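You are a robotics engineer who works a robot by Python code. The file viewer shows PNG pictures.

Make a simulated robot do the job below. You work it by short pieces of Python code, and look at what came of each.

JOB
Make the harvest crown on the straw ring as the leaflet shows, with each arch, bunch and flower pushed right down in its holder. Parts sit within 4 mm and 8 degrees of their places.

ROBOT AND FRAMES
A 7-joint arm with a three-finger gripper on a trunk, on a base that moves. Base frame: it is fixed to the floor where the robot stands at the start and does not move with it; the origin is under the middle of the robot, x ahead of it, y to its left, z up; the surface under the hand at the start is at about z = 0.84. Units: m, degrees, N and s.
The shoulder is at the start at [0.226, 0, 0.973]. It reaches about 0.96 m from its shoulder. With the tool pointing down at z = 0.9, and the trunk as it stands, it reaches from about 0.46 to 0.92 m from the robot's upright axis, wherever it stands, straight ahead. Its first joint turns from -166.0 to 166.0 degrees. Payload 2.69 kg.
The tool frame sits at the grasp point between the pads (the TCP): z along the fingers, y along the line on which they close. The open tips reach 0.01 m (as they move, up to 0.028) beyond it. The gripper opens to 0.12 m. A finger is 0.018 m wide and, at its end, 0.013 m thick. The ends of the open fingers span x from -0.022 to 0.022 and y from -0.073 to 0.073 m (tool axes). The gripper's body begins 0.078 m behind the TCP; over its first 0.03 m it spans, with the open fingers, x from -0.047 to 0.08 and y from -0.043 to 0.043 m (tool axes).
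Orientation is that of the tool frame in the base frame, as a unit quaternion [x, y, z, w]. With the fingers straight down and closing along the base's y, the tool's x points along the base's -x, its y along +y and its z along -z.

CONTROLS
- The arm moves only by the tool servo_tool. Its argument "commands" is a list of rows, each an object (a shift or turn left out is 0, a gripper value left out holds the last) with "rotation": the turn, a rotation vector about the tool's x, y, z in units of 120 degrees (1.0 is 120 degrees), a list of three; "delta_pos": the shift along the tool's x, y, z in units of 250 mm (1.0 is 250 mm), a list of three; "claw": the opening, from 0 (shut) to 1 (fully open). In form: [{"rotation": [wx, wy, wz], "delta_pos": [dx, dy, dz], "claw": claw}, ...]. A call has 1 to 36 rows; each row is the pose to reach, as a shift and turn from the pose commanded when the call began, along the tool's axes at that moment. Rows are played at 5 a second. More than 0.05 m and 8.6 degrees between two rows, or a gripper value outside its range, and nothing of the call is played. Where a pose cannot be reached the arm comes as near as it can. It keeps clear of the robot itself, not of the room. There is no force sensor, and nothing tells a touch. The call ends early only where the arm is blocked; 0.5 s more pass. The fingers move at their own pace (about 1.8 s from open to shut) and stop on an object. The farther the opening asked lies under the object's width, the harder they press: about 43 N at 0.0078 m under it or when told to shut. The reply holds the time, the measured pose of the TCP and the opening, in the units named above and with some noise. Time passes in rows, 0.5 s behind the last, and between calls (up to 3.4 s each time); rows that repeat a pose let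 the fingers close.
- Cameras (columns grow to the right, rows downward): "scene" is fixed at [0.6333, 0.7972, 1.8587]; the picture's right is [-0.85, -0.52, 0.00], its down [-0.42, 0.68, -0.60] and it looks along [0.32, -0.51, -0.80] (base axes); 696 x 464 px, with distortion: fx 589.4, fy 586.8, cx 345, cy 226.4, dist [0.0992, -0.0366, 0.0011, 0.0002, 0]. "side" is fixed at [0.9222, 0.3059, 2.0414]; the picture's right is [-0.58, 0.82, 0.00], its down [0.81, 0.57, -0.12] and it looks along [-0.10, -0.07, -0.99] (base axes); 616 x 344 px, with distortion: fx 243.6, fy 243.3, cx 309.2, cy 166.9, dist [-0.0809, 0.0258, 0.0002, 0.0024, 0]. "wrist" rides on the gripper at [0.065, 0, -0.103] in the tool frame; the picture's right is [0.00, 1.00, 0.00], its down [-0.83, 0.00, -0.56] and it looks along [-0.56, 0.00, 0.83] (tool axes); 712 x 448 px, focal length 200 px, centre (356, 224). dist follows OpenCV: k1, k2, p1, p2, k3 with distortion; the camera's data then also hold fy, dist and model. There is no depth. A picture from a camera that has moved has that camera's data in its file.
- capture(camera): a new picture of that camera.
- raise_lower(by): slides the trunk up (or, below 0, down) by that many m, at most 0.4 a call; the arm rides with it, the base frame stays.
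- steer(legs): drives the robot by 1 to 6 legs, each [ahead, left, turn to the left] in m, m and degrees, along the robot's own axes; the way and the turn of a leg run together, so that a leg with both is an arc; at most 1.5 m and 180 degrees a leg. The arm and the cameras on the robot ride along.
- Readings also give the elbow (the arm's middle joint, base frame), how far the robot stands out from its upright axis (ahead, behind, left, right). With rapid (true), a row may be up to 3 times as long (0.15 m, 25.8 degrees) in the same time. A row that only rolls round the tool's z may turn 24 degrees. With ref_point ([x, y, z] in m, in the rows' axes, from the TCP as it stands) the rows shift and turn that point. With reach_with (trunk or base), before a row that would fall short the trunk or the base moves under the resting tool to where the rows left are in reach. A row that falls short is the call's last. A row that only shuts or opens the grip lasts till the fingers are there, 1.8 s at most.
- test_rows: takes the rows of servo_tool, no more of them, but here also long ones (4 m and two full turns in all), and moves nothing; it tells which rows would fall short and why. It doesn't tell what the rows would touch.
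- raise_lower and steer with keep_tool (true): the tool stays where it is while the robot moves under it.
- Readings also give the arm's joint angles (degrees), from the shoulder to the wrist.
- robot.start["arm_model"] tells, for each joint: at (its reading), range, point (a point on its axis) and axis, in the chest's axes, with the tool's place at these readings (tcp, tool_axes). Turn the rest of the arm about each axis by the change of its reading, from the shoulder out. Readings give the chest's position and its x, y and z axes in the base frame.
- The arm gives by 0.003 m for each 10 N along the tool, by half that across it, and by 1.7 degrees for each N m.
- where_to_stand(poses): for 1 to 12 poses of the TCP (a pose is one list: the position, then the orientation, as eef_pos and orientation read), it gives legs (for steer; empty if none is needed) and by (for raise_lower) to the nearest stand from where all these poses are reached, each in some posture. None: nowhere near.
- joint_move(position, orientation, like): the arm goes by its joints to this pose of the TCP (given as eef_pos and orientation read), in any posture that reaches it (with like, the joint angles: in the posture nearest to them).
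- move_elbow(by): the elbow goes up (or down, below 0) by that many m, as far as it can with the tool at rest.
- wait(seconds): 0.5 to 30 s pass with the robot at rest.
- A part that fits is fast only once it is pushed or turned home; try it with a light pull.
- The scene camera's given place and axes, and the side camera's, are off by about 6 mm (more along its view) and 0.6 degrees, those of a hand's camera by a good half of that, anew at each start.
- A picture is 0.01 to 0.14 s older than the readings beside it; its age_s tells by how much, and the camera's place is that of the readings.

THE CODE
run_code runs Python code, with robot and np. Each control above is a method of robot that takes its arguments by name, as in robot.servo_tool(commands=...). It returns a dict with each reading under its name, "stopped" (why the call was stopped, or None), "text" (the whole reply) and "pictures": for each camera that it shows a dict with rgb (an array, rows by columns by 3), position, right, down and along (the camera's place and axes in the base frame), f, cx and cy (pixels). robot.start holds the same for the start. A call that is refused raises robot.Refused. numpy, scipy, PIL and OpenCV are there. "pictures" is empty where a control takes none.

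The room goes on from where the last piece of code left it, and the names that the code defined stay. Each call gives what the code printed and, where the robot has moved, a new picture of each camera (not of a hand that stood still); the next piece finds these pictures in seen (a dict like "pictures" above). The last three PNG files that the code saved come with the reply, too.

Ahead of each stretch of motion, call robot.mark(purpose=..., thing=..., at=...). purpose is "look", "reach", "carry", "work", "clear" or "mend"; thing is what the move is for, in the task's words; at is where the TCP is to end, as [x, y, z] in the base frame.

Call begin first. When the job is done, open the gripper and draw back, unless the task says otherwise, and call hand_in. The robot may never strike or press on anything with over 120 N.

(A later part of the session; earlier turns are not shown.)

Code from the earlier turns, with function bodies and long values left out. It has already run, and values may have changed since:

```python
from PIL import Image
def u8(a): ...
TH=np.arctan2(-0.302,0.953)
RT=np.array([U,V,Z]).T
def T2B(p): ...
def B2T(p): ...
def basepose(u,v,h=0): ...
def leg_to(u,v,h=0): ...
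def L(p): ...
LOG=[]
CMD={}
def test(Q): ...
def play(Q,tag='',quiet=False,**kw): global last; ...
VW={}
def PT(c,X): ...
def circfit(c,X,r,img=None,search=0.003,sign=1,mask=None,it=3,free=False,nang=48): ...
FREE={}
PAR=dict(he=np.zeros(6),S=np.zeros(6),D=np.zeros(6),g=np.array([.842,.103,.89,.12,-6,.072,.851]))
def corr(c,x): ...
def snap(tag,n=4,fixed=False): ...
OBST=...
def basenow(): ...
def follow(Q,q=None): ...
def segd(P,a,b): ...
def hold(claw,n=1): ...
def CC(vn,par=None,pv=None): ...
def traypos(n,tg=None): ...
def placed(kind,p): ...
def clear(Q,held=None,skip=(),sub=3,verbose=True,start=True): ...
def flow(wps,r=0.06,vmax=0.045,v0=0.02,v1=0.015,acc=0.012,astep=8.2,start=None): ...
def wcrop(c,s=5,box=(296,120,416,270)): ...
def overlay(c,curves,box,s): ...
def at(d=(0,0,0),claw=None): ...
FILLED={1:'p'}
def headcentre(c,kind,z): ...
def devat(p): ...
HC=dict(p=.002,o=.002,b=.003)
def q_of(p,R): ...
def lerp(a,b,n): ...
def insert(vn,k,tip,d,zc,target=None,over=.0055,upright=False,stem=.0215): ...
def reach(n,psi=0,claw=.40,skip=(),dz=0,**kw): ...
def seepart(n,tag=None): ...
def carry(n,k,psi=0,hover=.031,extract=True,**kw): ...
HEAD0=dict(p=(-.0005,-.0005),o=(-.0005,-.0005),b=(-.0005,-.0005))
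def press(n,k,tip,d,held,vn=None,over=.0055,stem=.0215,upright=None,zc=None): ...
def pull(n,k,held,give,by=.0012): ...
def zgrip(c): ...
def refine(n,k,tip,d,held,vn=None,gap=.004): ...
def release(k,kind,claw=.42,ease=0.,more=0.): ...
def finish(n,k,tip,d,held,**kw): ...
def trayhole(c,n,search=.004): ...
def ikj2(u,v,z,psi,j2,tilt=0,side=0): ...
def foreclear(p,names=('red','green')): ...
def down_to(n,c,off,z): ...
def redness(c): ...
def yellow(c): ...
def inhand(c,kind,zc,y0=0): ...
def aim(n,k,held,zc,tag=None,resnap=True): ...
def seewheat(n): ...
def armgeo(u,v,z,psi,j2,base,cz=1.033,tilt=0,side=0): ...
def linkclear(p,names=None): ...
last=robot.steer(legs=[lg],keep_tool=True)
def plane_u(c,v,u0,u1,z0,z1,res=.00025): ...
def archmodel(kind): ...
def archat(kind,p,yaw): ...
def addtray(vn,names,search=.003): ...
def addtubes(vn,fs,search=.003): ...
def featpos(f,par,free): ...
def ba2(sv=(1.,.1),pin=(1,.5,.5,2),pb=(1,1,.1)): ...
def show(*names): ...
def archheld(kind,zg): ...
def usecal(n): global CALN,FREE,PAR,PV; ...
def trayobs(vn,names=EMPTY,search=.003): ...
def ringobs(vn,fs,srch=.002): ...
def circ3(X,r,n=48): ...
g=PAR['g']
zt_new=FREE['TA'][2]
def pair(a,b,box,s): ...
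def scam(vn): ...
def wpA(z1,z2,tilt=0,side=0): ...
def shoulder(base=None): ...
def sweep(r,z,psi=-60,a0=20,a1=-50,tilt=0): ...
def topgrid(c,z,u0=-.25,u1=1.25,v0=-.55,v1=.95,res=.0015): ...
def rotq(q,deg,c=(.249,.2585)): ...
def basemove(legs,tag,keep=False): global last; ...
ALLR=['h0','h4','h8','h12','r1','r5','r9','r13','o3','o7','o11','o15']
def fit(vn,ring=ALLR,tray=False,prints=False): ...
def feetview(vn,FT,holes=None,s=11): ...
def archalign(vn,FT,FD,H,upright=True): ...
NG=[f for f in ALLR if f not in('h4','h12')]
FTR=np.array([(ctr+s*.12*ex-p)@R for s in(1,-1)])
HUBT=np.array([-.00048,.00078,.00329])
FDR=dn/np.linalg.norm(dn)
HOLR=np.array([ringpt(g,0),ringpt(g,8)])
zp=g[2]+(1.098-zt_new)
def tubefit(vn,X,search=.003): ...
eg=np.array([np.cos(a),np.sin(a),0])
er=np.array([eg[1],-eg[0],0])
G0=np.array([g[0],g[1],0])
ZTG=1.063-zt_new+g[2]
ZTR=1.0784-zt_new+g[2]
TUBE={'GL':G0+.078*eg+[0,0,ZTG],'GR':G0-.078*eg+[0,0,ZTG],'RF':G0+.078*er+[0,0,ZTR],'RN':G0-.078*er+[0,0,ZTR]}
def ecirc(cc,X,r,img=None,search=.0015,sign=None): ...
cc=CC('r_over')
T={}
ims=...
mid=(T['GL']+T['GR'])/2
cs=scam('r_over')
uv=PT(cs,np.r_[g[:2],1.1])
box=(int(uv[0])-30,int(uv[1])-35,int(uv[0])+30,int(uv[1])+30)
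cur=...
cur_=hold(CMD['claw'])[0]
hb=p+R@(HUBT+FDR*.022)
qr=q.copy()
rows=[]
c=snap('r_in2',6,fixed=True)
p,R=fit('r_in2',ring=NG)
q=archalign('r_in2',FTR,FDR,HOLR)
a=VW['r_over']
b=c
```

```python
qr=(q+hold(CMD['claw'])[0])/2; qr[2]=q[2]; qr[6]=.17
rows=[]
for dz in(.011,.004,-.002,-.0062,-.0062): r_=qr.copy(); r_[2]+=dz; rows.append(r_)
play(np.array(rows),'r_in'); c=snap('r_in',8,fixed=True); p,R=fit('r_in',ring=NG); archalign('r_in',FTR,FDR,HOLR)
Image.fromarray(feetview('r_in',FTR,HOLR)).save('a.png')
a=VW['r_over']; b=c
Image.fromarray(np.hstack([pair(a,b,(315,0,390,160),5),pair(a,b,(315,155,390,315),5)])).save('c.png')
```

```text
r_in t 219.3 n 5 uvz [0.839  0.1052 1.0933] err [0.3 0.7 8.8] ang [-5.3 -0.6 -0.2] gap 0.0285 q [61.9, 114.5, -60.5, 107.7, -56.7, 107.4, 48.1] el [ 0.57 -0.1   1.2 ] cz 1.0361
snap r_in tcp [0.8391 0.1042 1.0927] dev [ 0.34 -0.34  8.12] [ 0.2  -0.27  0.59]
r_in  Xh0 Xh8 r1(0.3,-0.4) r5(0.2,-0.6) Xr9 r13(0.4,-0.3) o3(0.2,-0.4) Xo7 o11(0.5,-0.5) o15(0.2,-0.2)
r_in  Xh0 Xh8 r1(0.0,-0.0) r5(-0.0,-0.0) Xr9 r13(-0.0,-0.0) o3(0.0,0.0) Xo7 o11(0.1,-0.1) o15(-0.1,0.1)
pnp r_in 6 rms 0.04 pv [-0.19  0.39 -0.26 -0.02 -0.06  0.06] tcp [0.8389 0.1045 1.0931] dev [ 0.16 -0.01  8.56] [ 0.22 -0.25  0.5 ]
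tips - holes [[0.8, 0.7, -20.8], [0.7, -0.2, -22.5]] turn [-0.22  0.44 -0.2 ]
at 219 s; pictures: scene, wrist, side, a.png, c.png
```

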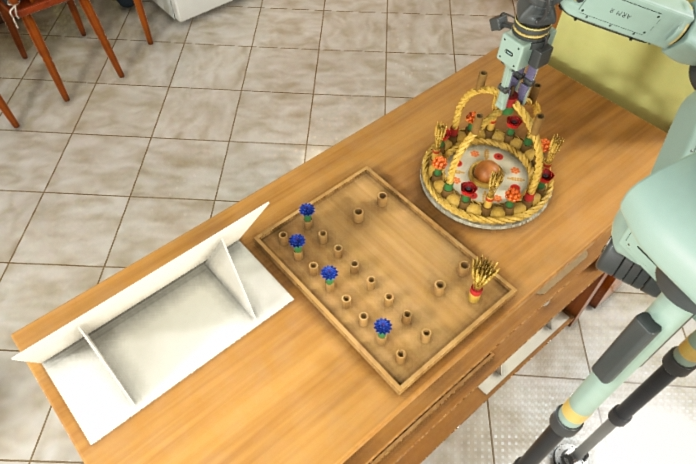

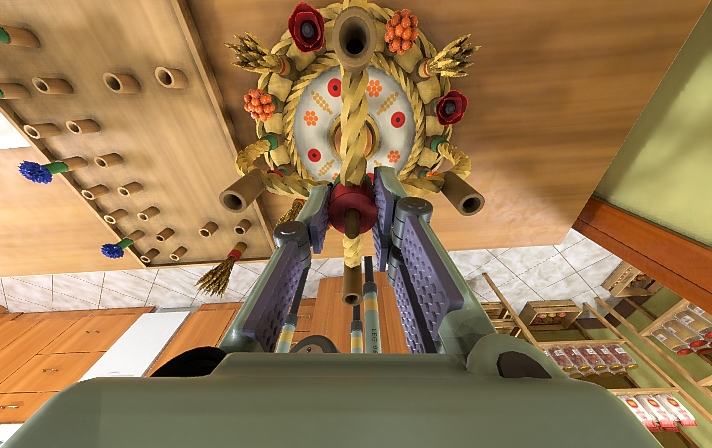

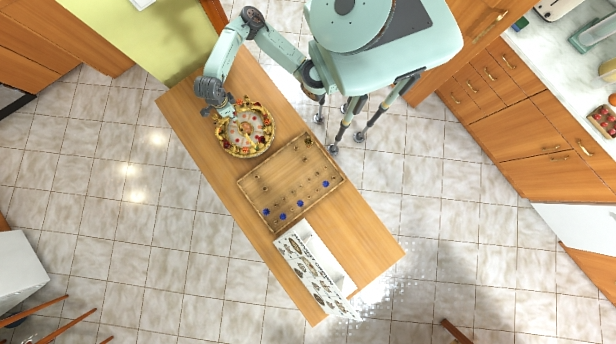

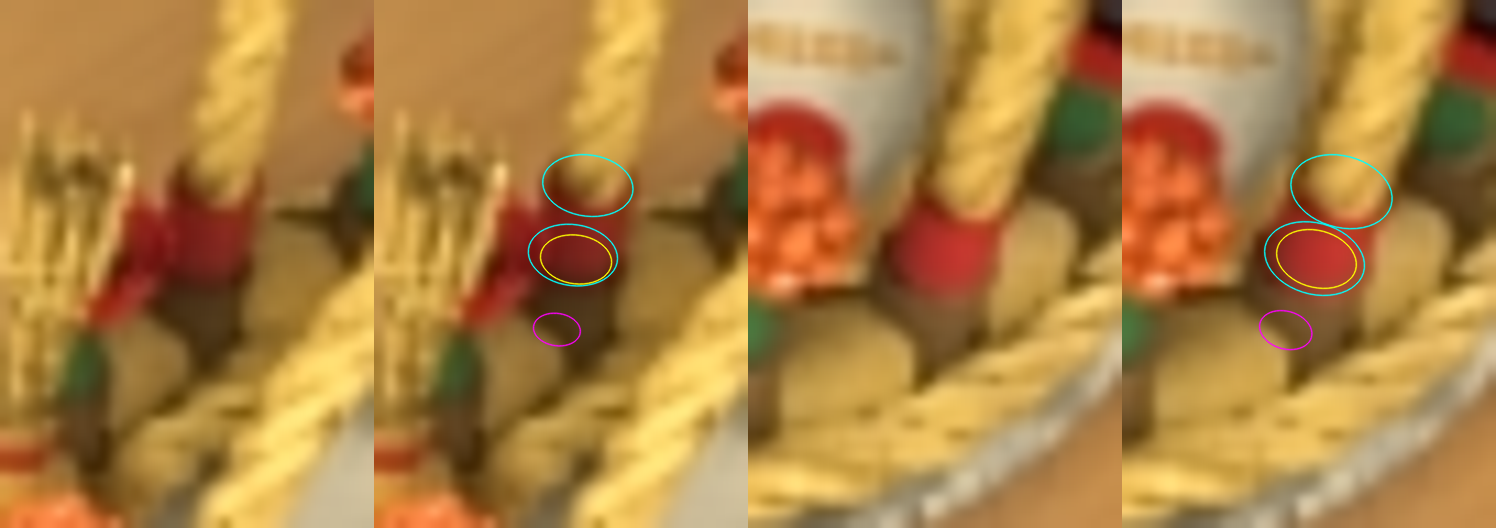

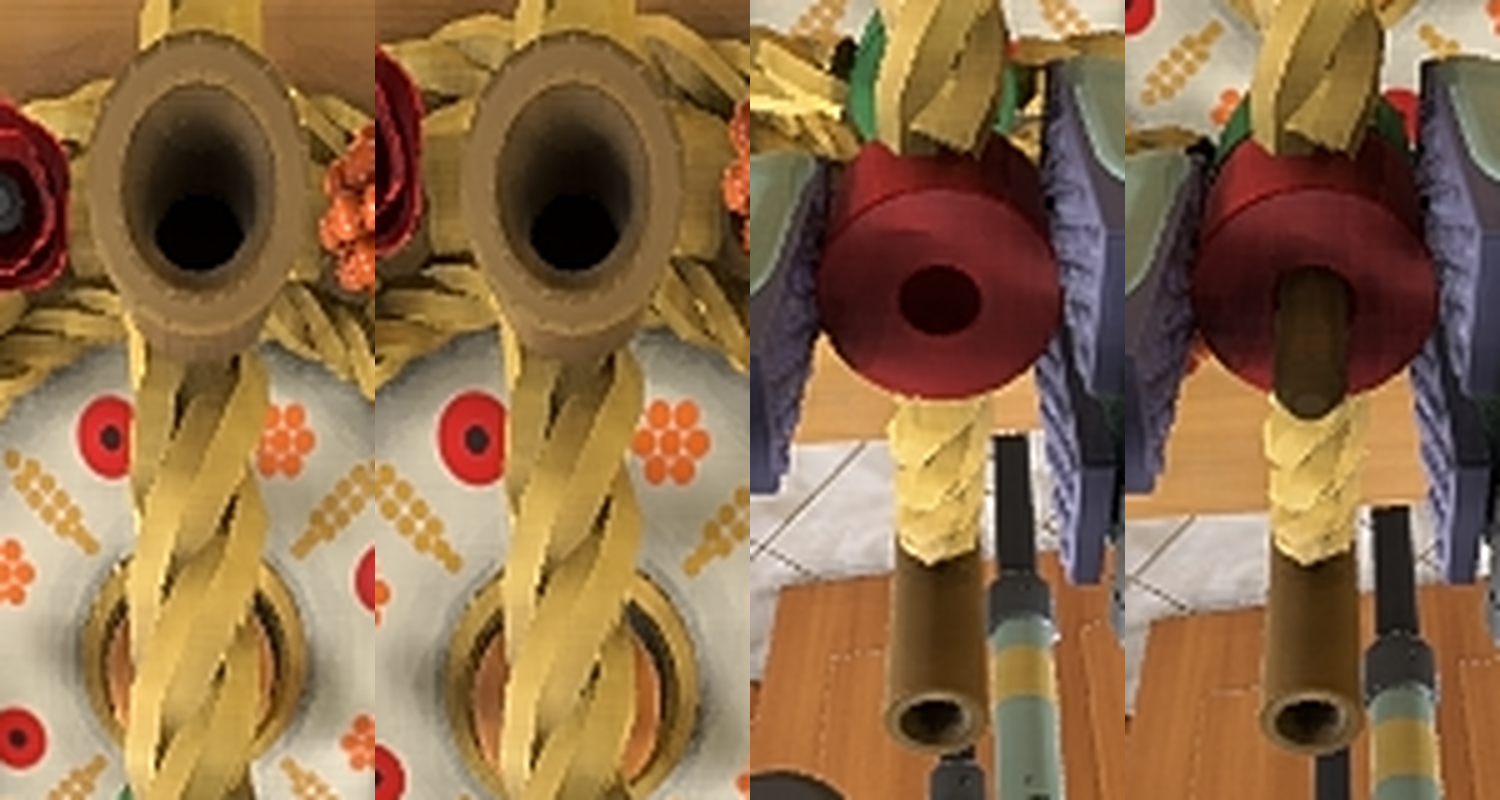

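```python
r1=at((.0008,0,0)); r1[4]+=.42; r2=r1.copy(); r2[2]+=.0058; r3=r2.copy(); r3[6]=.42
play(np.array([r1,r1]),'r_in3',quiet=True); c=snap('r_in3',6); fit('r_in3',ring=NG); archalign('r_in3',FTR,FDR,HOLR)
robot.mark(purpose='clear',thing='red arch',at=L(T2B([qr[0],qr[1],1.15])))
play(np.array([r2,r3]),'r_rel',quiet=True); c=snap('r_rel',8,fixed=True); p,R=fit('r_rel',ring=NG)
OBST['red']=archat('r',np.array([g[0],g[1],g[2]+.002]),g[4]); FILLED[0]='r'; FILLED[8]='r'
for k in TUBE:
    o=tubefit('r_rel',TUBE[k],.002); print(k,((o['X']-TUBE[k])*1000).round(2),round(o['r']*1000,2),round(o['rms']*1000,2),o['n'])
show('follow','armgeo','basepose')
Image.fromarray(u8(c['rgb'])).resize((1424,896),Image.LANCZOS).save('b.png')
```

```text
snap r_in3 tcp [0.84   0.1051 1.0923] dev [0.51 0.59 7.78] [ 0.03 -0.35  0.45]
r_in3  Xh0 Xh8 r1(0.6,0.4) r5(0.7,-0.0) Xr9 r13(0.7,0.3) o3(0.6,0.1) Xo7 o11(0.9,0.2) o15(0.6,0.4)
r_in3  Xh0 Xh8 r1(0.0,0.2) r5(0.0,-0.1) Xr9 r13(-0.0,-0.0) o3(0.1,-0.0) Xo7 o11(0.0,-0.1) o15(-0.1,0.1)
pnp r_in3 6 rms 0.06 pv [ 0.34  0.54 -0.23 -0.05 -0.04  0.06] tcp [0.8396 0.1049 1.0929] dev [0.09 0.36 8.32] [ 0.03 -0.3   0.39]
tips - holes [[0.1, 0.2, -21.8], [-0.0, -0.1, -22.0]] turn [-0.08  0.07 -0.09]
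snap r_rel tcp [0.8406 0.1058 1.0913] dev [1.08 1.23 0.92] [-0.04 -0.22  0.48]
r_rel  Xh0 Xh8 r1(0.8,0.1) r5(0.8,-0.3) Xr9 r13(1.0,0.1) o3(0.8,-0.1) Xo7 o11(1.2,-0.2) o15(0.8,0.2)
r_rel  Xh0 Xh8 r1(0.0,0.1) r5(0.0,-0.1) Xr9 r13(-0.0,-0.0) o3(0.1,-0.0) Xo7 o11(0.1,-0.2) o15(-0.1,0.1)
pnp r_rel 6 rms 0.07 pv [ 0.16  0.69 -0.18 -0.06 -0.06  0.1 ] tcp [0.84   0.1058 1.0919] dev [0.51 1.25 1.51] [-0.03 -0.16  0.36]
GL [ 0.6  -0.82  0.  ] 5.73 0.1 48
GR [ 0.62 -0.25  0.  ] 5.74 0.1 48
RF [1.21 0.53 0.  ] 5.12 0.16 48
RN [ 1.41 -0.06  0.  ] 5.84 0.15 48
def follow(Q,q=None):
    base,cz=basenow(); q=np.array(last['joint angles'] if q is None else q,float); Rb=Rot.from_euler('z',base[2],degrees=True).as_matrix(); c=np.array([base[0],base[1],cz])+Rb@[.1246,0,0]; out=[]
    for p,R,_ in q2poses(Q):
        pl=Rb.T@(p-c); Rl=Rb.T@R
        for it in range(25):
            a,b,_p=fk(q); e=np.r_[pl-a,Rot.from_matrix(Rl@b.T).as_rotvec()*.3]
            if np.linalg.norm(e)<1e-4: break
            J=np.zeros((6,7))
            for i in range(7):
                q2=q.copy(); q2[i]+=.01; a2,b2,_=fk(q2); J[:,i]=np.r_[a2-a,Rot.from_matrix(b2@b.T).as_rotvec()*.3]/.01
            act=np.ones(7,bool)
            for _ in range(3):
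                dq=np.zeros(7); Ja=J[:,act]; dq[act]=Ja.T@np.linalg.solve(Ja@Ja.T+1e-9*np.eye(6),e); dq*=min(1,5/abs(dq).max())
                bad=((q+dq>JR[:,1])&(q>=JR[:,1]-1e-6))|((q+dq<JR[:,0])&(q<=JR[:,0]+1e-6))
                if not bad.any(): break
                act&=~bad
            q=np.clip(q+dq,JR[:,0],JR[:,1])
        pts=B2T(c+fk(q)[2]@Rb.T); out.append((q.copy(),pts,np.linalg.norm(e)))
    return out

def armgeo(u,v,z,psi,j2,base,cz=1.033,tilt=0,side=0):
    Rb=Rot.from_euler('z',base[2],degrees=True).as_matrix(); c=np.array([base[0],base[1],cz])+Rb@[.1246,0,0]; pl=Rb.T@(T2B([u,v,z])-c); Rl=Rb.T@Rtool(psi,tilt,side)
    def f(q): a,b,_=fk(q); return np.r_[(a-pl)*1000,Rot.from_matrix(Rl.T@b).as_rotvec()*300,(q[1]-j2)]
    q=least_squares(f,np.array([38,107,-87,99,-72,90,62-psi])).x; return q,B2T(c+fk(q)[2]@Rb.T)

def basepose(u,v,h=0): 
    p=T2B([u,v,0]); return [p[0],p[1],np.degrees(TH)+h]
at 221 s; pictures: scene, wrist, side, b.png
```

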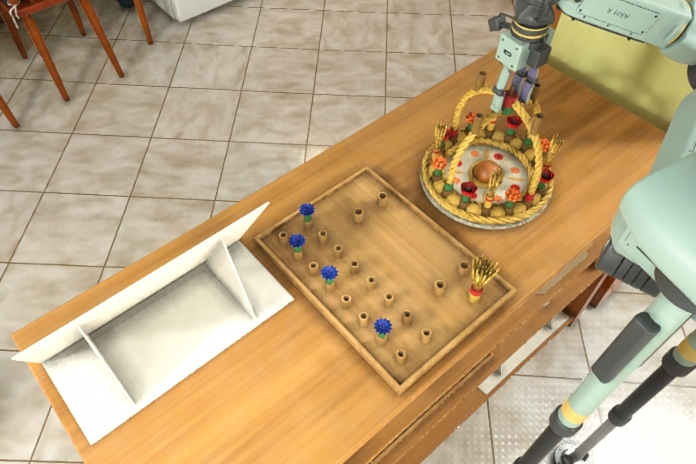

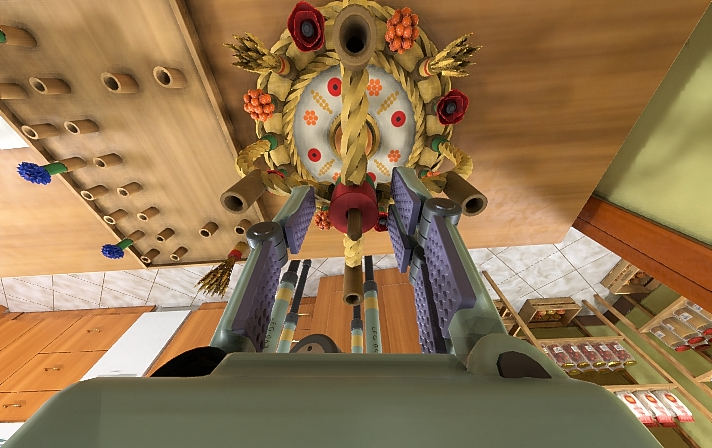

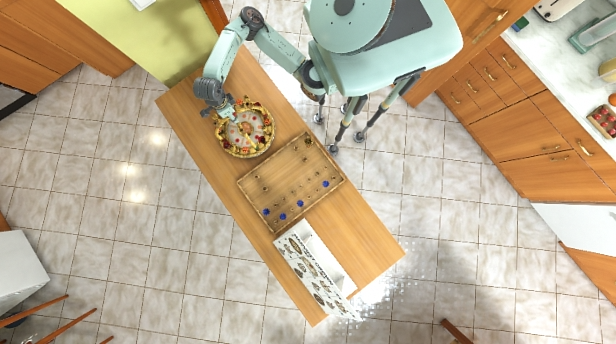

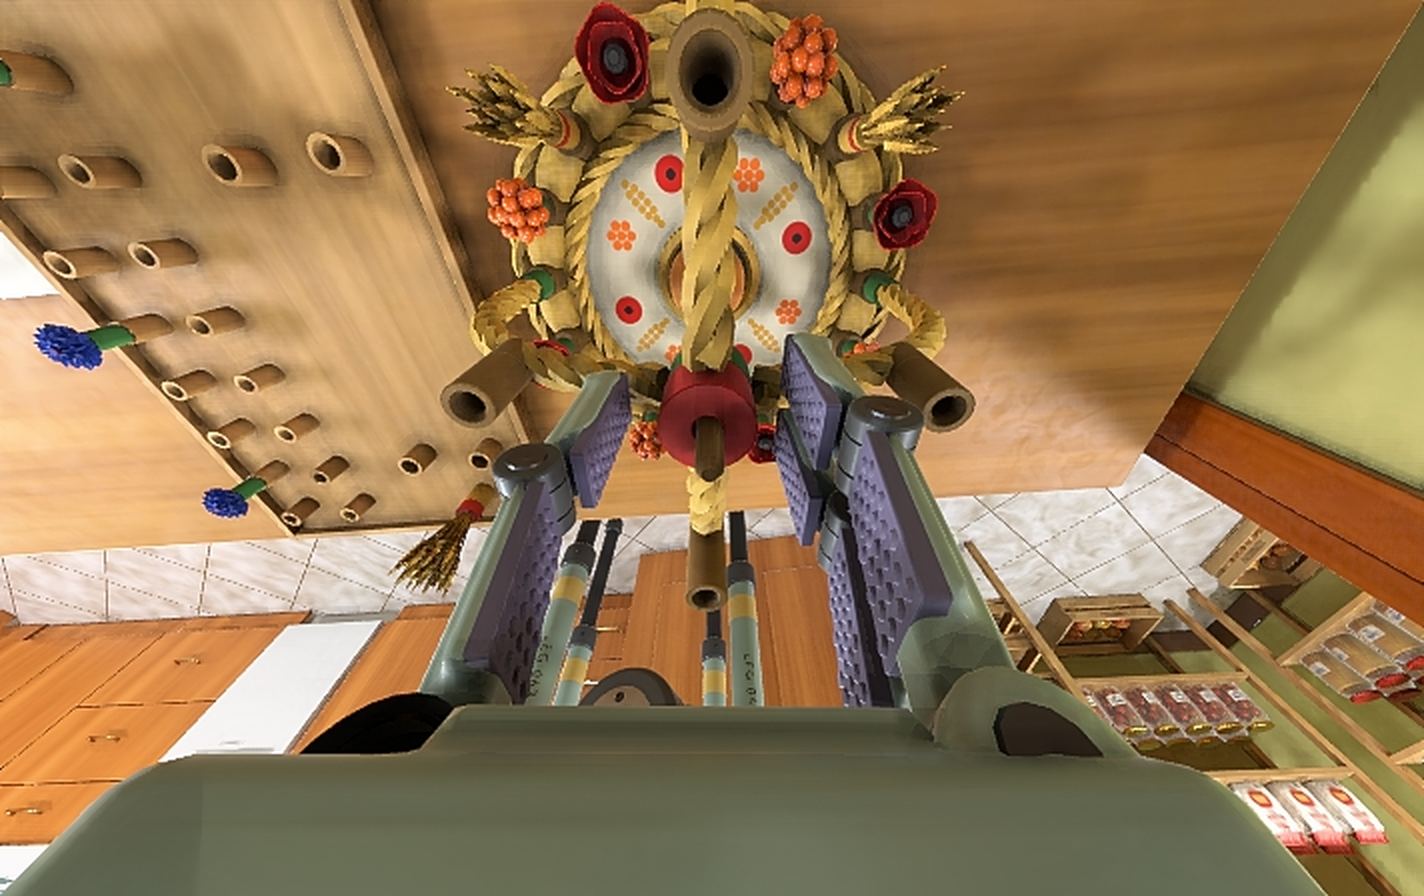

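```python
for tag,qq,rd in LOG:
    if tag.endswith('_at') or tag.endswith('_over'):
        x,y,hd=rd['robot x, y, heading']; sh=B2T([x+.226*np.cos(np.radians(hd)),y+.226*np.sin(np.radians(hd)),0])[:2]; d=qq[:2]-sh; e=B2T(rd['elbow']); de=e[:2]-sh
        print(tag,'r %.3f dir %.0f z %.3f'%(np.linalg.norm(d),np.degrees(np.arctan2(d[1],d[0])),qq[2]),'j',rd['joint angles'][:4],'elbow z %.3f off %.0f rad %.3f'%(e[2],np.degrees(np.arctan2(de[1],de[0])-np.arctan2(d[1],d[0])),np.linalg.norm(de)),'cz',rd['chest position'][2])
print([(k,B2T(np.r_[VW[k]['rd']['robot x, y, heading'][:2],0])[:2].round(3)) for k in('leaf1','leaf2','over1','drive','ball_pre') if 'rd' in VW[k]])
cd=corr(VW['r_rel']['D'],PAR['D'])
Image.fromarray(topgrid(cd,0.0,u0=-.6,u1=.9,v0=-.3,v1=1.2)).save('a.png')
```

```text
ball_at r 0.593 dir -1 z 0.884 j [31.0, 113.8, -114.9, 65.9] elbow z 1.165 off -24 rad 0.336 cz 1.0335
ball_over r 0.525 dir -32 z 0.945 j [73.6, 113.4, -93.9, 84.8] elbow z 1.176 off -36 rad 0.334 cz 1.0332
p1_at r 0.553 dir 13 z 0.915 j [32.0, 109.0, -92.6, 87.3] elbow z 1.149 off -39 rad 0.342 cz 1.0332
p1_over r 0.604 dir -24 z 0.965 j [60.0, 108.2, -89.0, 70.0] elbow z 1.151 off -31 rad 0.344 cz 1.0332
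p2_at r 0.432 dir 26 z 0.916 j [33.7, 108.3, -83.3, 113.7] elbow z 1.152 off -54 rad 0.340 cz 1.033
p2_over r 0.614 dir -40 z 0.964 j [74.2, 102.1, -80.3, 67.6] elbow z 1.115 off -29 rad 0.350 cz 1.0322
p3_at r 0.385 dir 28 z 0.916 j [35.9, 106.4, -79.1, 122.9] elbow z 1.142 off -58 rad 0.343 cz 1.0324
p3_over r 0.449 dir -44 z 0.960 j [100.4, 104.6, -75.3, 107.9] elbow z 1.129 off -51 rad 0.344 cz 1.0333
p4_at r 0.312 dir 22 z 0.916 j [50.4, 108.2, -74.7, 135.8] elbow z 1.159 off -67 rad 0.343 cz 1.0352
p4_over r 0.434 dir -22 z 0.960 j [80.2, 103.8, -74.4, 111.2] elbow z 1.127 off -52 rad 0.350 cz 1.0331
o3_at r 0.268 dir 27 z 0.920 j [50.7, 108.6, -69.5, 143.1] elbow z 1.161 off -72 rad 0.338 cz 1.0339
o3_over r 0.540 dir -45 z 0.960 j [90.6, 102.9, -78.8, 88.5] elbow z 1.121 off -40 rad 0.349 cz 1.0339
o4_at r 0.304 dir 38 z 0.917 j [35.7, 108.3, -73.0, 136.9] elbow z 1.154 off -68 rad 0.338 cz 1.0323
o4_over r 0.398 dir -34 z 0.961 j [95.5, 104.3, -71.5, 117.7] elbow z 1.131 off -56 rad 0.349 cz 1.0308
o2_at r 0.407 dir 17 z 0.917 j [45.3, 105.4, -79.4, 119.3] elbow z 1.135 off -57 rad 0.345 cz 1.0329
o2_over r 0.637 dir -32 z 0.961 j [62.7, 101.9, -81.6, 60.5] elbow z 1.116 off -25 rad 0.354 cz 1.0341
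o1_at r 0.505 dir 14 z 0.913 j [37.7, 107.4, -87.5, 99.5] elbow z 1.143 off -46 rad 0.344 cz 1.0346
o1_over r 0.523 dir -19 z 0.961 j [67.5, 106.3, -81.2, 92.5] elbow z 1.141 off -43 rad 0.343 cz 1.0332
w3_at r 0.455 dir 15 z 0.914 j [41.6, 107.3, -84.1, 109.3] elbow z 1.143 off -52 rad 0.344 cz 1.033
w3_over r 0.406 dir -27 z 0.960 j [88.0, 105.3, -73.3, 115.8] elbow z 1.137 off -55 rad 0.347 cz 1.0325
w4_at r 0.360 dir 20 z 0.917 j [47.6, 107.8, -77.8, 127.1] elbow z 1.147 off -62 rad 0.341 cz 1.0327
w4_over r 0.493 dir -46 z 0.960 j [97.6, 105.7, -78.7, 98.9] elbow z 1.135 off -46 rad 0.345 cz 1.0324
w2_at r 0.522 dir 21 z 0.921 j [28.6, 107.4, -87.6, 95.0] elbow z 1.143 off -43 rad 0.345 cz 1.0336
w2_over r 0.634 dir -36 z 0.960 j [67.6, 102.5, -83.0, 61.9] elbow z 1.117 off -26 rad 0.352 cz 1.0346
w1_at r 0.603 dir 31 z 0.916 j [7.4, 106.5, -93.6, 74.6] elbow z 1.135 off -32 rad 0.344 cz 1.0358
w1_over r 0.463 dir -10 z 0.961 j [66.3, 109.6, -80.3, 105.2] elbow z 1.162 off -50 rad 0.339 cz 1.0356
g_at r 0.373 dir 24 z 1.044 j [42.4, 115.1, -65.1, 114.3] elbow z 1.201 off -61 rad 0.319 cz 1.0341
g_over r 0.387 dir -15 z 1.083 j [63.4, 115.9, -62.6, 107.7] elbow z 1.208 off -57 rad 0.319 cz 1.0362
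r_at r 0.374 dir 21 z 1.079 j [25.4, 111.7, -59.4, 110.3] elbow z 1.186 off -56 rad 0.329 cz 1.0364
r_over r 0.386 dir -15 z 1.141 j [60.1, 118.4, -57.9, 99.9] elbow z 1.224 off -54 rad 0.310 cz 1.0362
[('leaf1', array([0.259, 0.794])), ('leaf2', array([0.259, 0.794])), ('over1', array([0.176, 0.382])), ('ball_pre', array([0.176, 0.382]))]
at 221 s; pictures: a.png
```

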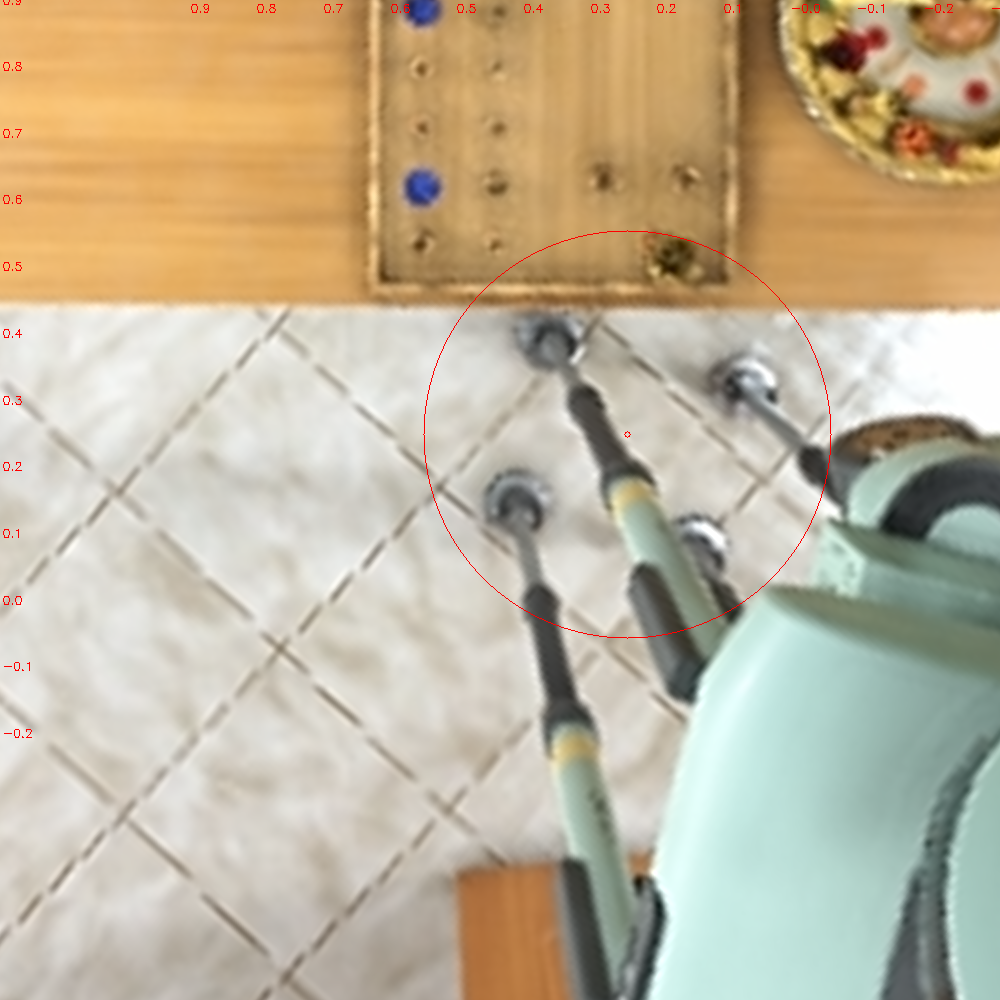

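```python
from scipy.interpolate import RegularGridInterpolator as RGI
LIM=RGI(([.3,.35,.4,.45,.5,.55,.6],[1.14,1.16,1.17]),np.array([[-17.5,-7.5,-5],[-20,-12.5,-10],[-22.5,-17.5,-15],[-27.5,-22.5,-20],[-32.5,-27.5,-25],[-37.5,-35,-35],[-47.5,-47.5,-47.5]])+2.5,bounds_error=False,fill_value=None)
BL={n:traypos(n) for n in('b1','b2','b3','b4')}; TOPP=np.array([0.643,0.370])
CR=np.concatenate([OBST[k] for k in OBST if k in('green','red') or k[0]=='R']+[placed('b',TUBE[k]+[0,0,.002]) for k in TUBE])
def armcl(p,P=CR): return min((segd(P[:,:3],a,b)-P[:,3]-r_).min() for a,b,r_ in [(p[1],p[3],.05),(p[3],p[3]+1e-4,.07),(p[3],p[4],.05),(p[4],p[5],.042),(p[5],p[6],.05)])
for su,sv,h in[(.40,.40,-20),(.40,.36,-15),(.38,.38,-20),(.38,.42,-25),(.40,.44,-25),(.36,.38,-15),(.39,.34,-15),(.42,.48,-30)]:
    b=np.array([su,sv])-.226*np.array([np.cos(np.radians(h)),np.sin(np.radians(h))]); base=basepose(*b,h); s='S %.2f %.2f h %d base %s |'%(su,sv,h,b.round(3))
    for n,X in list(BL.items())+[('top',TOPP)]:
        z=.914 if n!='top' else .885; qq,pts=armgeo(X[0],X[1],z,0,103,base); s+=' %s r%.2f cl %.0f j4 %.0f'%(n,np.hypot(X[0]-su,X[1]-sv),armcl(pts)*1000,qq[3])
    s+='\n     '
    for k,X in list(TUBE.items())+[('pin',np.r_[g[:2],1.09])]:
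        d=X[:2]-[su,sv]; r=np.linalg.norm(d); a=np.degrees(np.arctan2(d[1],d[0]))-h; zm=np.interp(r+.226,[.5,.62,.7,.78,.84,.88,.9],[1.195,1.185,1.178,1.165,1.15,1.10,1.0])
        s+=' %s r%.2f margin %.0f zmax %.3f'%(k,r,a-LIM([r,1.165])[0],zm)
    print(s)
```

```text
S 0.40 0.40 h -20 base [0.188 0.477] | b1 r0.60 cl 62 j4 75 b2 r0.57 cl 66 j4 84 b3 r0.47 cl 46 j4 106 b4 r0.34 cl 32 j4 132 top r0.24 cl 156 j4 149
      GL r0.50 margin 18 zmax 1.174 GR r0.57 margin 17 zmax 1.161 RF r0.60 margin 34 zmax 1.154 RN r0.46 margin 1 zmax 1.179 pin r0.53 margin 15 zmax 1.169
S 0.40 0.36 h -15 base [0.182 0.418] | b1 r0.61 cl 47 j4 73 b2 r0.58 cl 53 j4 81 b3 r0.49 cl 36 j4 103 b4 r0.36 cl 21 j4 128 top r0.24 cl 117 j4 149
      GL r0.48 margin 15 zmax 1.177 GR r0.55 margin 9 zmax 1.166 RF r0.58 margin 28 zmax 1.158 RN r0.44 margin -2 zmax 1.181 pin r0.51 margin 10 zmax 1.172
S 0.38 0.38 h -20 base [0.168 0.457] | b1 r0.62 cl 73 j4 68 b2 r0.59 cl 79 j4 78 b3 r0.50 cl 53 j4 101 b4 r0.36 cl 37 j4 127 top r0.26 cl 142 j4 146
      GL r0.51 margin 22 zmax 1.173 GR r0.57 margin 20 zmax 1.160 RF r0.61 margin 39 zmax 1.152 RN r0.47 margin 5 zmax 1.179 pin r0.54 margin 19 zmax 1.168
S 0.38 0.42 h -25 base [0.175 0.516] | b1 r0.62 cl 83 j4 70 b2 r0.58 cl 87 j4 81 b3 r0.49 cl 68 j4 104 b4 r0.35 cl 55 j4 130 top r0.27 cl 157 j4 145
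      GL r0.52 margin 26 zmax 1.170 GR r0.60 margin 29 zmax 1.154 RF r0.63 margin 46 zmax 1.134 RN r0.49 margin 9 zmax 1.175 pin r0.56 margin 25 zmax 1.164
S 0.40 0.44 h -25 base [0.195 0.536] | b1 r0.60 cl 77 j4 77 b2 r0.56 cl 82 j4 87 b3 r0.46 cl 62 j4 109 b4 r0.32 cl 52 j4 135 top r0.25 cl 157 j4 148
      GL r0.52 margin 22 zmax 1.171 GR r0.60 margin 26 zmax 1.154 RF r0.62 margin 42 zmax 1.142 RN r0.49 margin 5 zmax 1.176 pin r0.55 margin 21 zmax 1.165
S 0.36 0.38 h -15 base [0.142 0.438] | b1 r0.64 cl 87 j4 61 b2 r0.61 cl 92 j4 72 b3 r0.52 cl 68 j4 97 b4 r0.38 cl 50 j4 124 top r0.28 cl 147 j4 143
      GL r0.53 margin 21 zmax 1.170 GR r0.59 margin 21 zmax 1.156 RF r0.62 margin 39 zmax 1.136 RN r0.48 margin 3 zmax 1.177 pin r0.55 margin 18 zmax 1.165
S 0.39 0.34 h -15 base [0.172 0.398] | b1 r0.62 cl 51 j4 68 b2 r0.60 cl 59 j4 76 b3 r0.51 cl 37 j4 99 b4 r0.38 cl 21 j4 125 top r0.25 cl 102 j4 147
      GL r0.48 margin 18 zmax 1.176 GR r0.54 margin 11 zmax 1.167 RF r0.58 margin 30 zmax 1.158 RN r0.44 margin 1 zmax 1.181 pin r0.51 margin 12 zmax 1.173
S 0.42 0.48 h -30 base [0.224 0.593] | b1 r0.57 cl 79 j4 83 b2 r0.53 cl 83 j4 94 b3 r0.43 cl 70 j4 115 b4 r0.29 cl 68 j4 140 top r0.25 cl 157 j4 148
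      GL r0.52 margin 22 zmax 1.170 GR r0.61 margin 30 zmax 1.150 RF r0.63 margin 44 zmax 1.133 RN r0.50 margin 7 zmax 1.173 pin r0.56 margin 24 zmax 1.163
at 221 s; pictures: none, as the robot has not moved
```

```python
S0=shoulder(); base,cz=basenow(); hd=np.radians(base[2]-np.degrees(TH)); print(S0,np.degrees(hd),cz)
for r in(.5,.55,.58,.6,.62,.64):
    X=S0+r*np.array([np.cos(hd),np.sin(hd)]); s='%.2f'%r
    for z in(1.14,1.15,1.16,1.17):
        qq,pts=armgeo(X[0],X[1],z,0,123.5,base,cz=1.035); t=test(np.array([at((0,0,.05)),np.r_[X,z,0,0,0,.4]])); s+=' | z%.2f j4 %.0f j6 %.1f %s'%(z,qq[3],qq[5],'ok' if 'every' in t else t[t.find('short by'):][:18])
    print(s)
for r in(.24,.25,.26,.27):
    X=S0+r*np.array([np.cos(hd+.35),np.sin(hd+.35)]); print(r,[ (j2,armgeo(X[0],X[1],.885,0,j2,base,cz=1.035)[0].round(0).tolist()) for j2 in (108,)],test(np.array([at((0,0,.05)),np.r_[X,1.1,0,0,0,.4],np.r_[X,1.,0,0,0,.4],np.r_[X,.885,0,0,0,.4]]))[:200])
```

```text
[0.4666 0.2044] -14.716902874573872 1.0355
0.50 | z1.14 j4 77 j6 109.0 ok | z1.15 j4 76 j6 110.6 ok | z1.16 j4 74 j6 112.4 ok | z1.17 j4 72 j6 114.1 ok
0.55 | z1.14 j4 64 j6 109.8 ok | z1.15 j4 62 j6 111.5 ok | z1.16 j4 60 j6 113.3 ok | z1.17 j4 58 j6 115.1 ok
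0.58 | z1.14 j4 54 j6 110.4 ok | z1.15 j4 52 j6 112.2 ok | z1.16 j4 49 j6 114.0 ok | z1.17 j4 47 j6 115.8 ok
0.60 | z1.14 j4 46 j6 110.9 ok | z1.15 j4 43 j6 112.7 ok | z1.16 j4 40 j6 114.5 ok | z1.17 j4 36 j6 116.4 ok
0.62 | z1.14 j4 35 j6 111.5 ok | z1.15 j4 30 j6 113.3 ok | z1.16 j4 25 j6 115.3 ok | z1.17 j4 13 j6 117.8 short by 0.013 m a
0.64 | z1.14 j4 11 j6 112.3 short by 0.005 m a | z1.15 j4 11 j6 113.3 short by 0.01 m an | z1.16 j4 11 j6 114.3 short by 0.016 m a | z1.17 j4 11 j6 115.3 short by 0.03 m an
0.24 [(108, [60.0, 108.0, -74.0, 150.0, -67.0, 82.0, 76.0])] would fall short: row 4 (row 4: joint 4 at its end (1 is at the shoulder); short by 0.044 m and 0.0 degrees; the last pose is in reach with the trunk moved by -0.05 m; with reach_with the robot looks 
0.25 [(108, [59.0, 108.0, -75.0, 148.0, -68.0, 82.0, 75.0])] would fall short: row 4 (row 4: joint 4 at its end (1 is at the shoulder); short by 0.02 m and 0.0 degrees; the last pose is in reach with the trunk moved by -0.05 m; with reach_with the robot looks f
0.26 [(108, [58.0, 108.0, -76.0, 147.0, -68.0, 83.0, 75.0])] every row is in reach
0.27 [(108, [57.0, 108.0, -77.0, 145.0, -69.0, 83.0, 74.0])] every row is in reach
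at 221 s; pictures: scene, wrist, side
```

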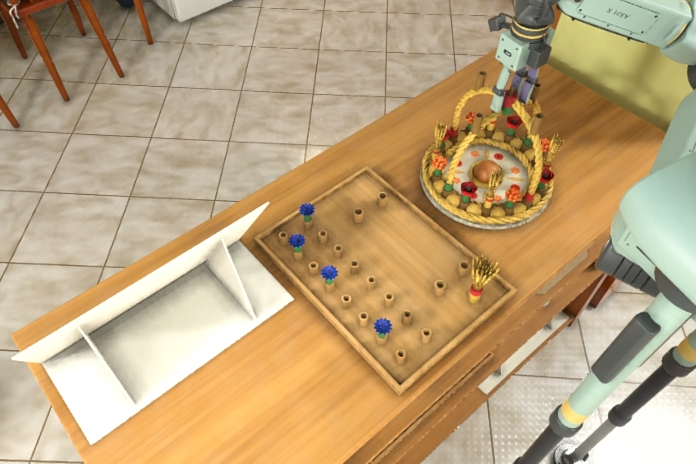

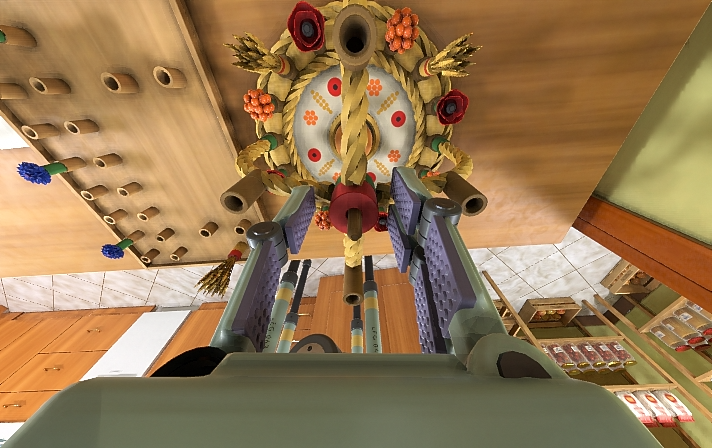

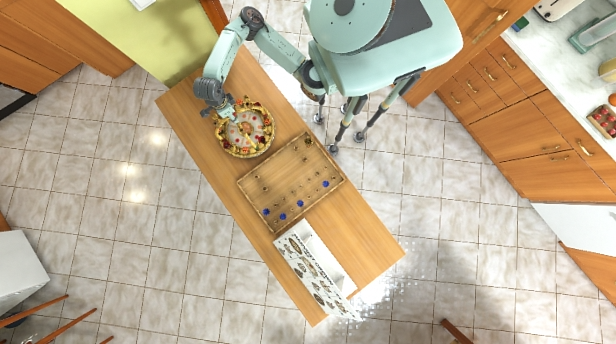

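```python
Q=flow([(*B2T(CMD['p'])[:2],1.158,-5,0,0,.45)],v0=.015,v1=.015); clear(Q); print(test(Q))
play(Q,'r_up')
bt=np.array([.372,.36])-.226*np.array([np.cos(np.radians(20)),-np.sin(np.radians(20))]); leg=leg_to(*bt,-20); print(bt,leg)
robot.mark(purpose='reach',thing='cornflower',at=L(T2B([*BL['b4'],.908])))
basemove([leg],'base2')
print(shoulder())
c=snap('b_drive',8,fixed=True); fit('b_drive',ring=[f for f in ALLR if f[0]!='h'],tray=True)
Image.fromarray(u8(c['rgb'])).resize((1424,896),Image.LANCZOS).save('b.png')
```

```text
hand 0.001 (green, row 0.0)  rows 3
every row is in reach
r_up t 221.9 n 3 uvz [0.8395 0.1061 1.1614] err [-0.1  1.6  3.4] ang [-4.6  0.1 -0. ] gap 0.054 q [59.7, 119.9, -56.9, 97.6, -52.5, 113.9, 45.1] el [ 0.58 -0.08  1.23] cz 1.0356
[0.1596 0.4373] [-0.13672504344410372, 0.14114834384431302, -5.283097125426124]
base2 stopped None t 223.9 turn [ 0.08 -0.09 -4.96] shift [-100.9  122.    -0.9] base [0.1634 0.4322 0.    ] -37.4 cmd [ 0.7385  0.2264  1.1571 -9.9625 -0.      0.      0.    ]
[0.376  0.3556]
snap b_drive tcp [0.7369 0.2277 1.1601] dev [-1.57  1.37  2.97] [-0.05  0.16  0.32]
b_drive  o1(-1.3,0.3) w3(-1.3,0.1) o2(-1.2,0.0) w4(-1.2,-0.3) p4(-1.2,-0.2) o3(-1.0,-0.4) w2(-1.6,0.3) p2(-1.3,0.0) p3(-1.4,-0.1) o4(-1.3,-0.4)
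b_drive  r5(-0.6,1.1) r9(-0.4,1.2) r13(-0.7,1.5) Xo3 o7(-0.7,1.3) o11(-0.2,1.2)
b_drive  o1(0.2,-0.1) w3(0.1,-0.1) o2(0.0,-0.0) w4(-0.0,-0.2) p4(-0.2,-0.0) o3(-0.1,-0.1) w2(-0.0,0.0) p2(0.1,0.0) p3(-0.1,-0.0) o4(-0.3,0.0)
b_drive  r5(0.1,0.2) r9(-0.1,0.1) r13(-0.1,0.0) Xo3 o7(-0.2,0.3) o11(0.2,-0.2)
pnp b_drive 15 rms 0.08 pv [ 0.15 -0.11 -1.54 -0.02 -0.    0.13] tcp [0.7378 0.2274 1.1613] dev [-0.69  1.08  4.2 ] [-0.12  0.19  0.21]
at 224 s; pictures: scene, wrist, side, b.png
```

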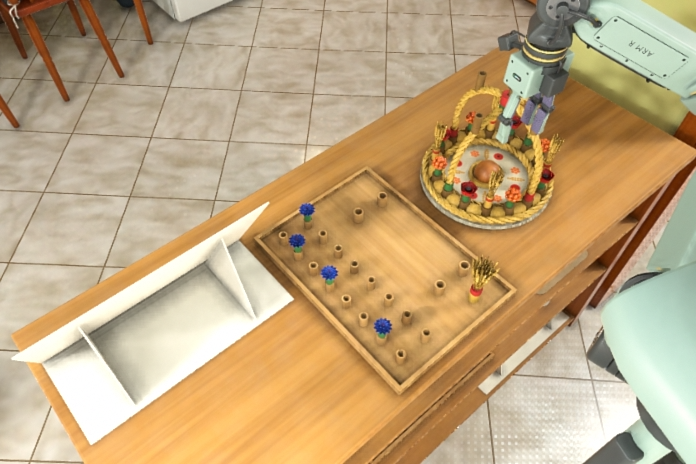

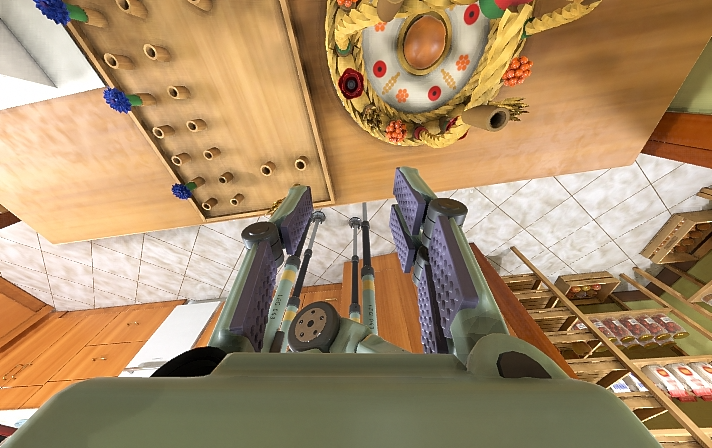

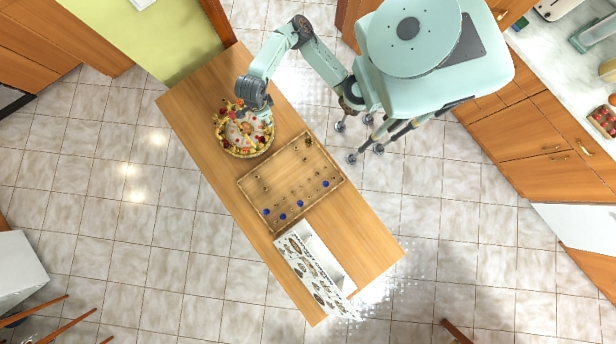

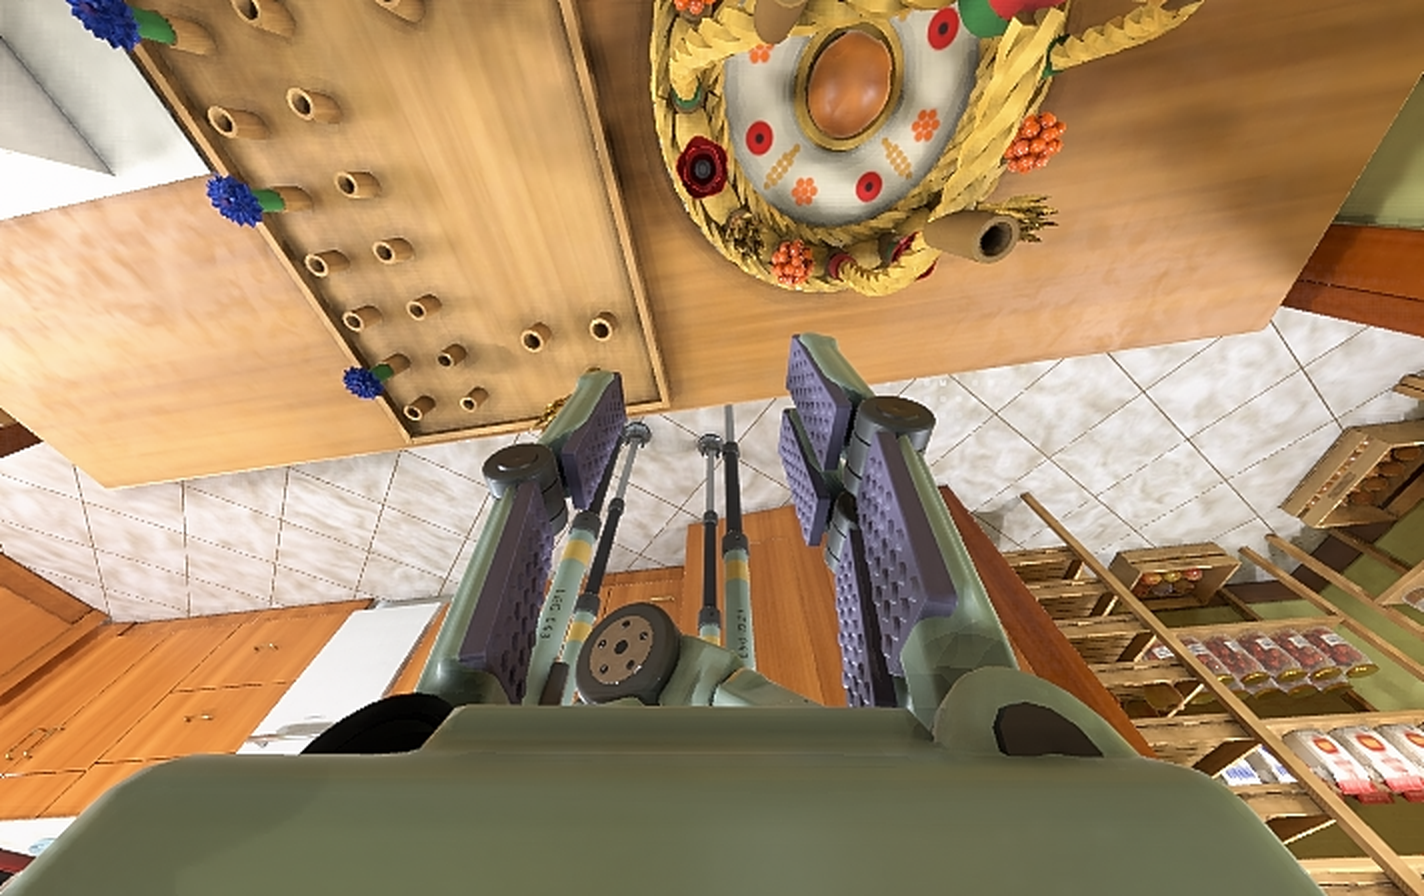

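```python
ZB=.908; BP={n:featpos('t'+n,PAR,FREE) for n in BL}; print(BP)
def go(Q,tag,held=None,skip=(),minh=.004,mina=.02):
    o=clear(Q,held=held,skip=skip,sub=4); t=test(Q); P=np.concatenate([v for k,v in OBST.items() if k not in skip]); F=follow(Q); ac=[armcl(f[1],P) for f in F]
    print(t,'| arm clearance %.3f row %d'%(min(ac),int(np.argmin(ac))),'end q',F[-1][0].round(0))
    if 'fall short' in t or min(x[0] for x in o[4:])<minh or min(ac)<mina or (held is not None and min(x[2] for x in o[12:-4])<minh): print('NOT PLAYED'); return False
    play(Q,tag); return not last['stopped']
X=BP['b4']+[.0005,-.001,0]
Q=flow([(0.715,0.40,1.11,-5,0,0,.45),(X[0],X[1],1.0,0,0,0,.45,.05),(X[0],X[1],ZB-.003,0,0,0,.45)],v1=.01)
ok=go(Q,'b4_at',skip=('b4',))
def seeb(tag):
    c=snap(tag,6); p,R=fit(tag,ring=[],tray=True) if False else (None,None)
    hc=headcentre(c,'b',HC['b']+.0021-.006); print('head',hc); return c
print(HC,HEAD0)
if ok:
    c=snap('b4_at',6); Image.fromarray(wcrop(c,8,(296,150,416,270))).save('a.png')
```

```text
{'b1': array([0.9917, 0.5042, 0.8757]), 'b2': array([0.9419, 0.5693, 0.8757]), 'b3': array([0.8419, 0.5697, 0.8757]), 'b4': array([0.6919, 0.5703, 0.8757])}
hand 0.018 (p4, row 13.0)  rows 13
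every row is in reach | arm clearance 0.120 row 12 end q [ 13. 120. -88. 125. -63.  75.  89.]
b4_at t 227.0 n 13 uvz [0.6851 0.5701 0.9075] err [-7.4  0.8  2.5] ang [ 0.3  0.2 -0. ] gap 0.054 q [11.4, 105.0, -79.6, 125.5, -71.6, 89.5, 95.5] el [0.69 0.21 1.13] cz 1.0353
{'p': 0.002, 'o': 0.004, 'b': 0.003} {'p': (-0.0005, -0.0005), 'o': (-0.0005, -0.0005), 'b': (-0.0005, -0.0005)}
snap b4_at tcp [0.6872 0.5693 0.906 ] dev [-5.28 -0.03  1.02] [0.12 0.25 0.29]
at 227 s; pictures: scene, wrist, side, a.png
```

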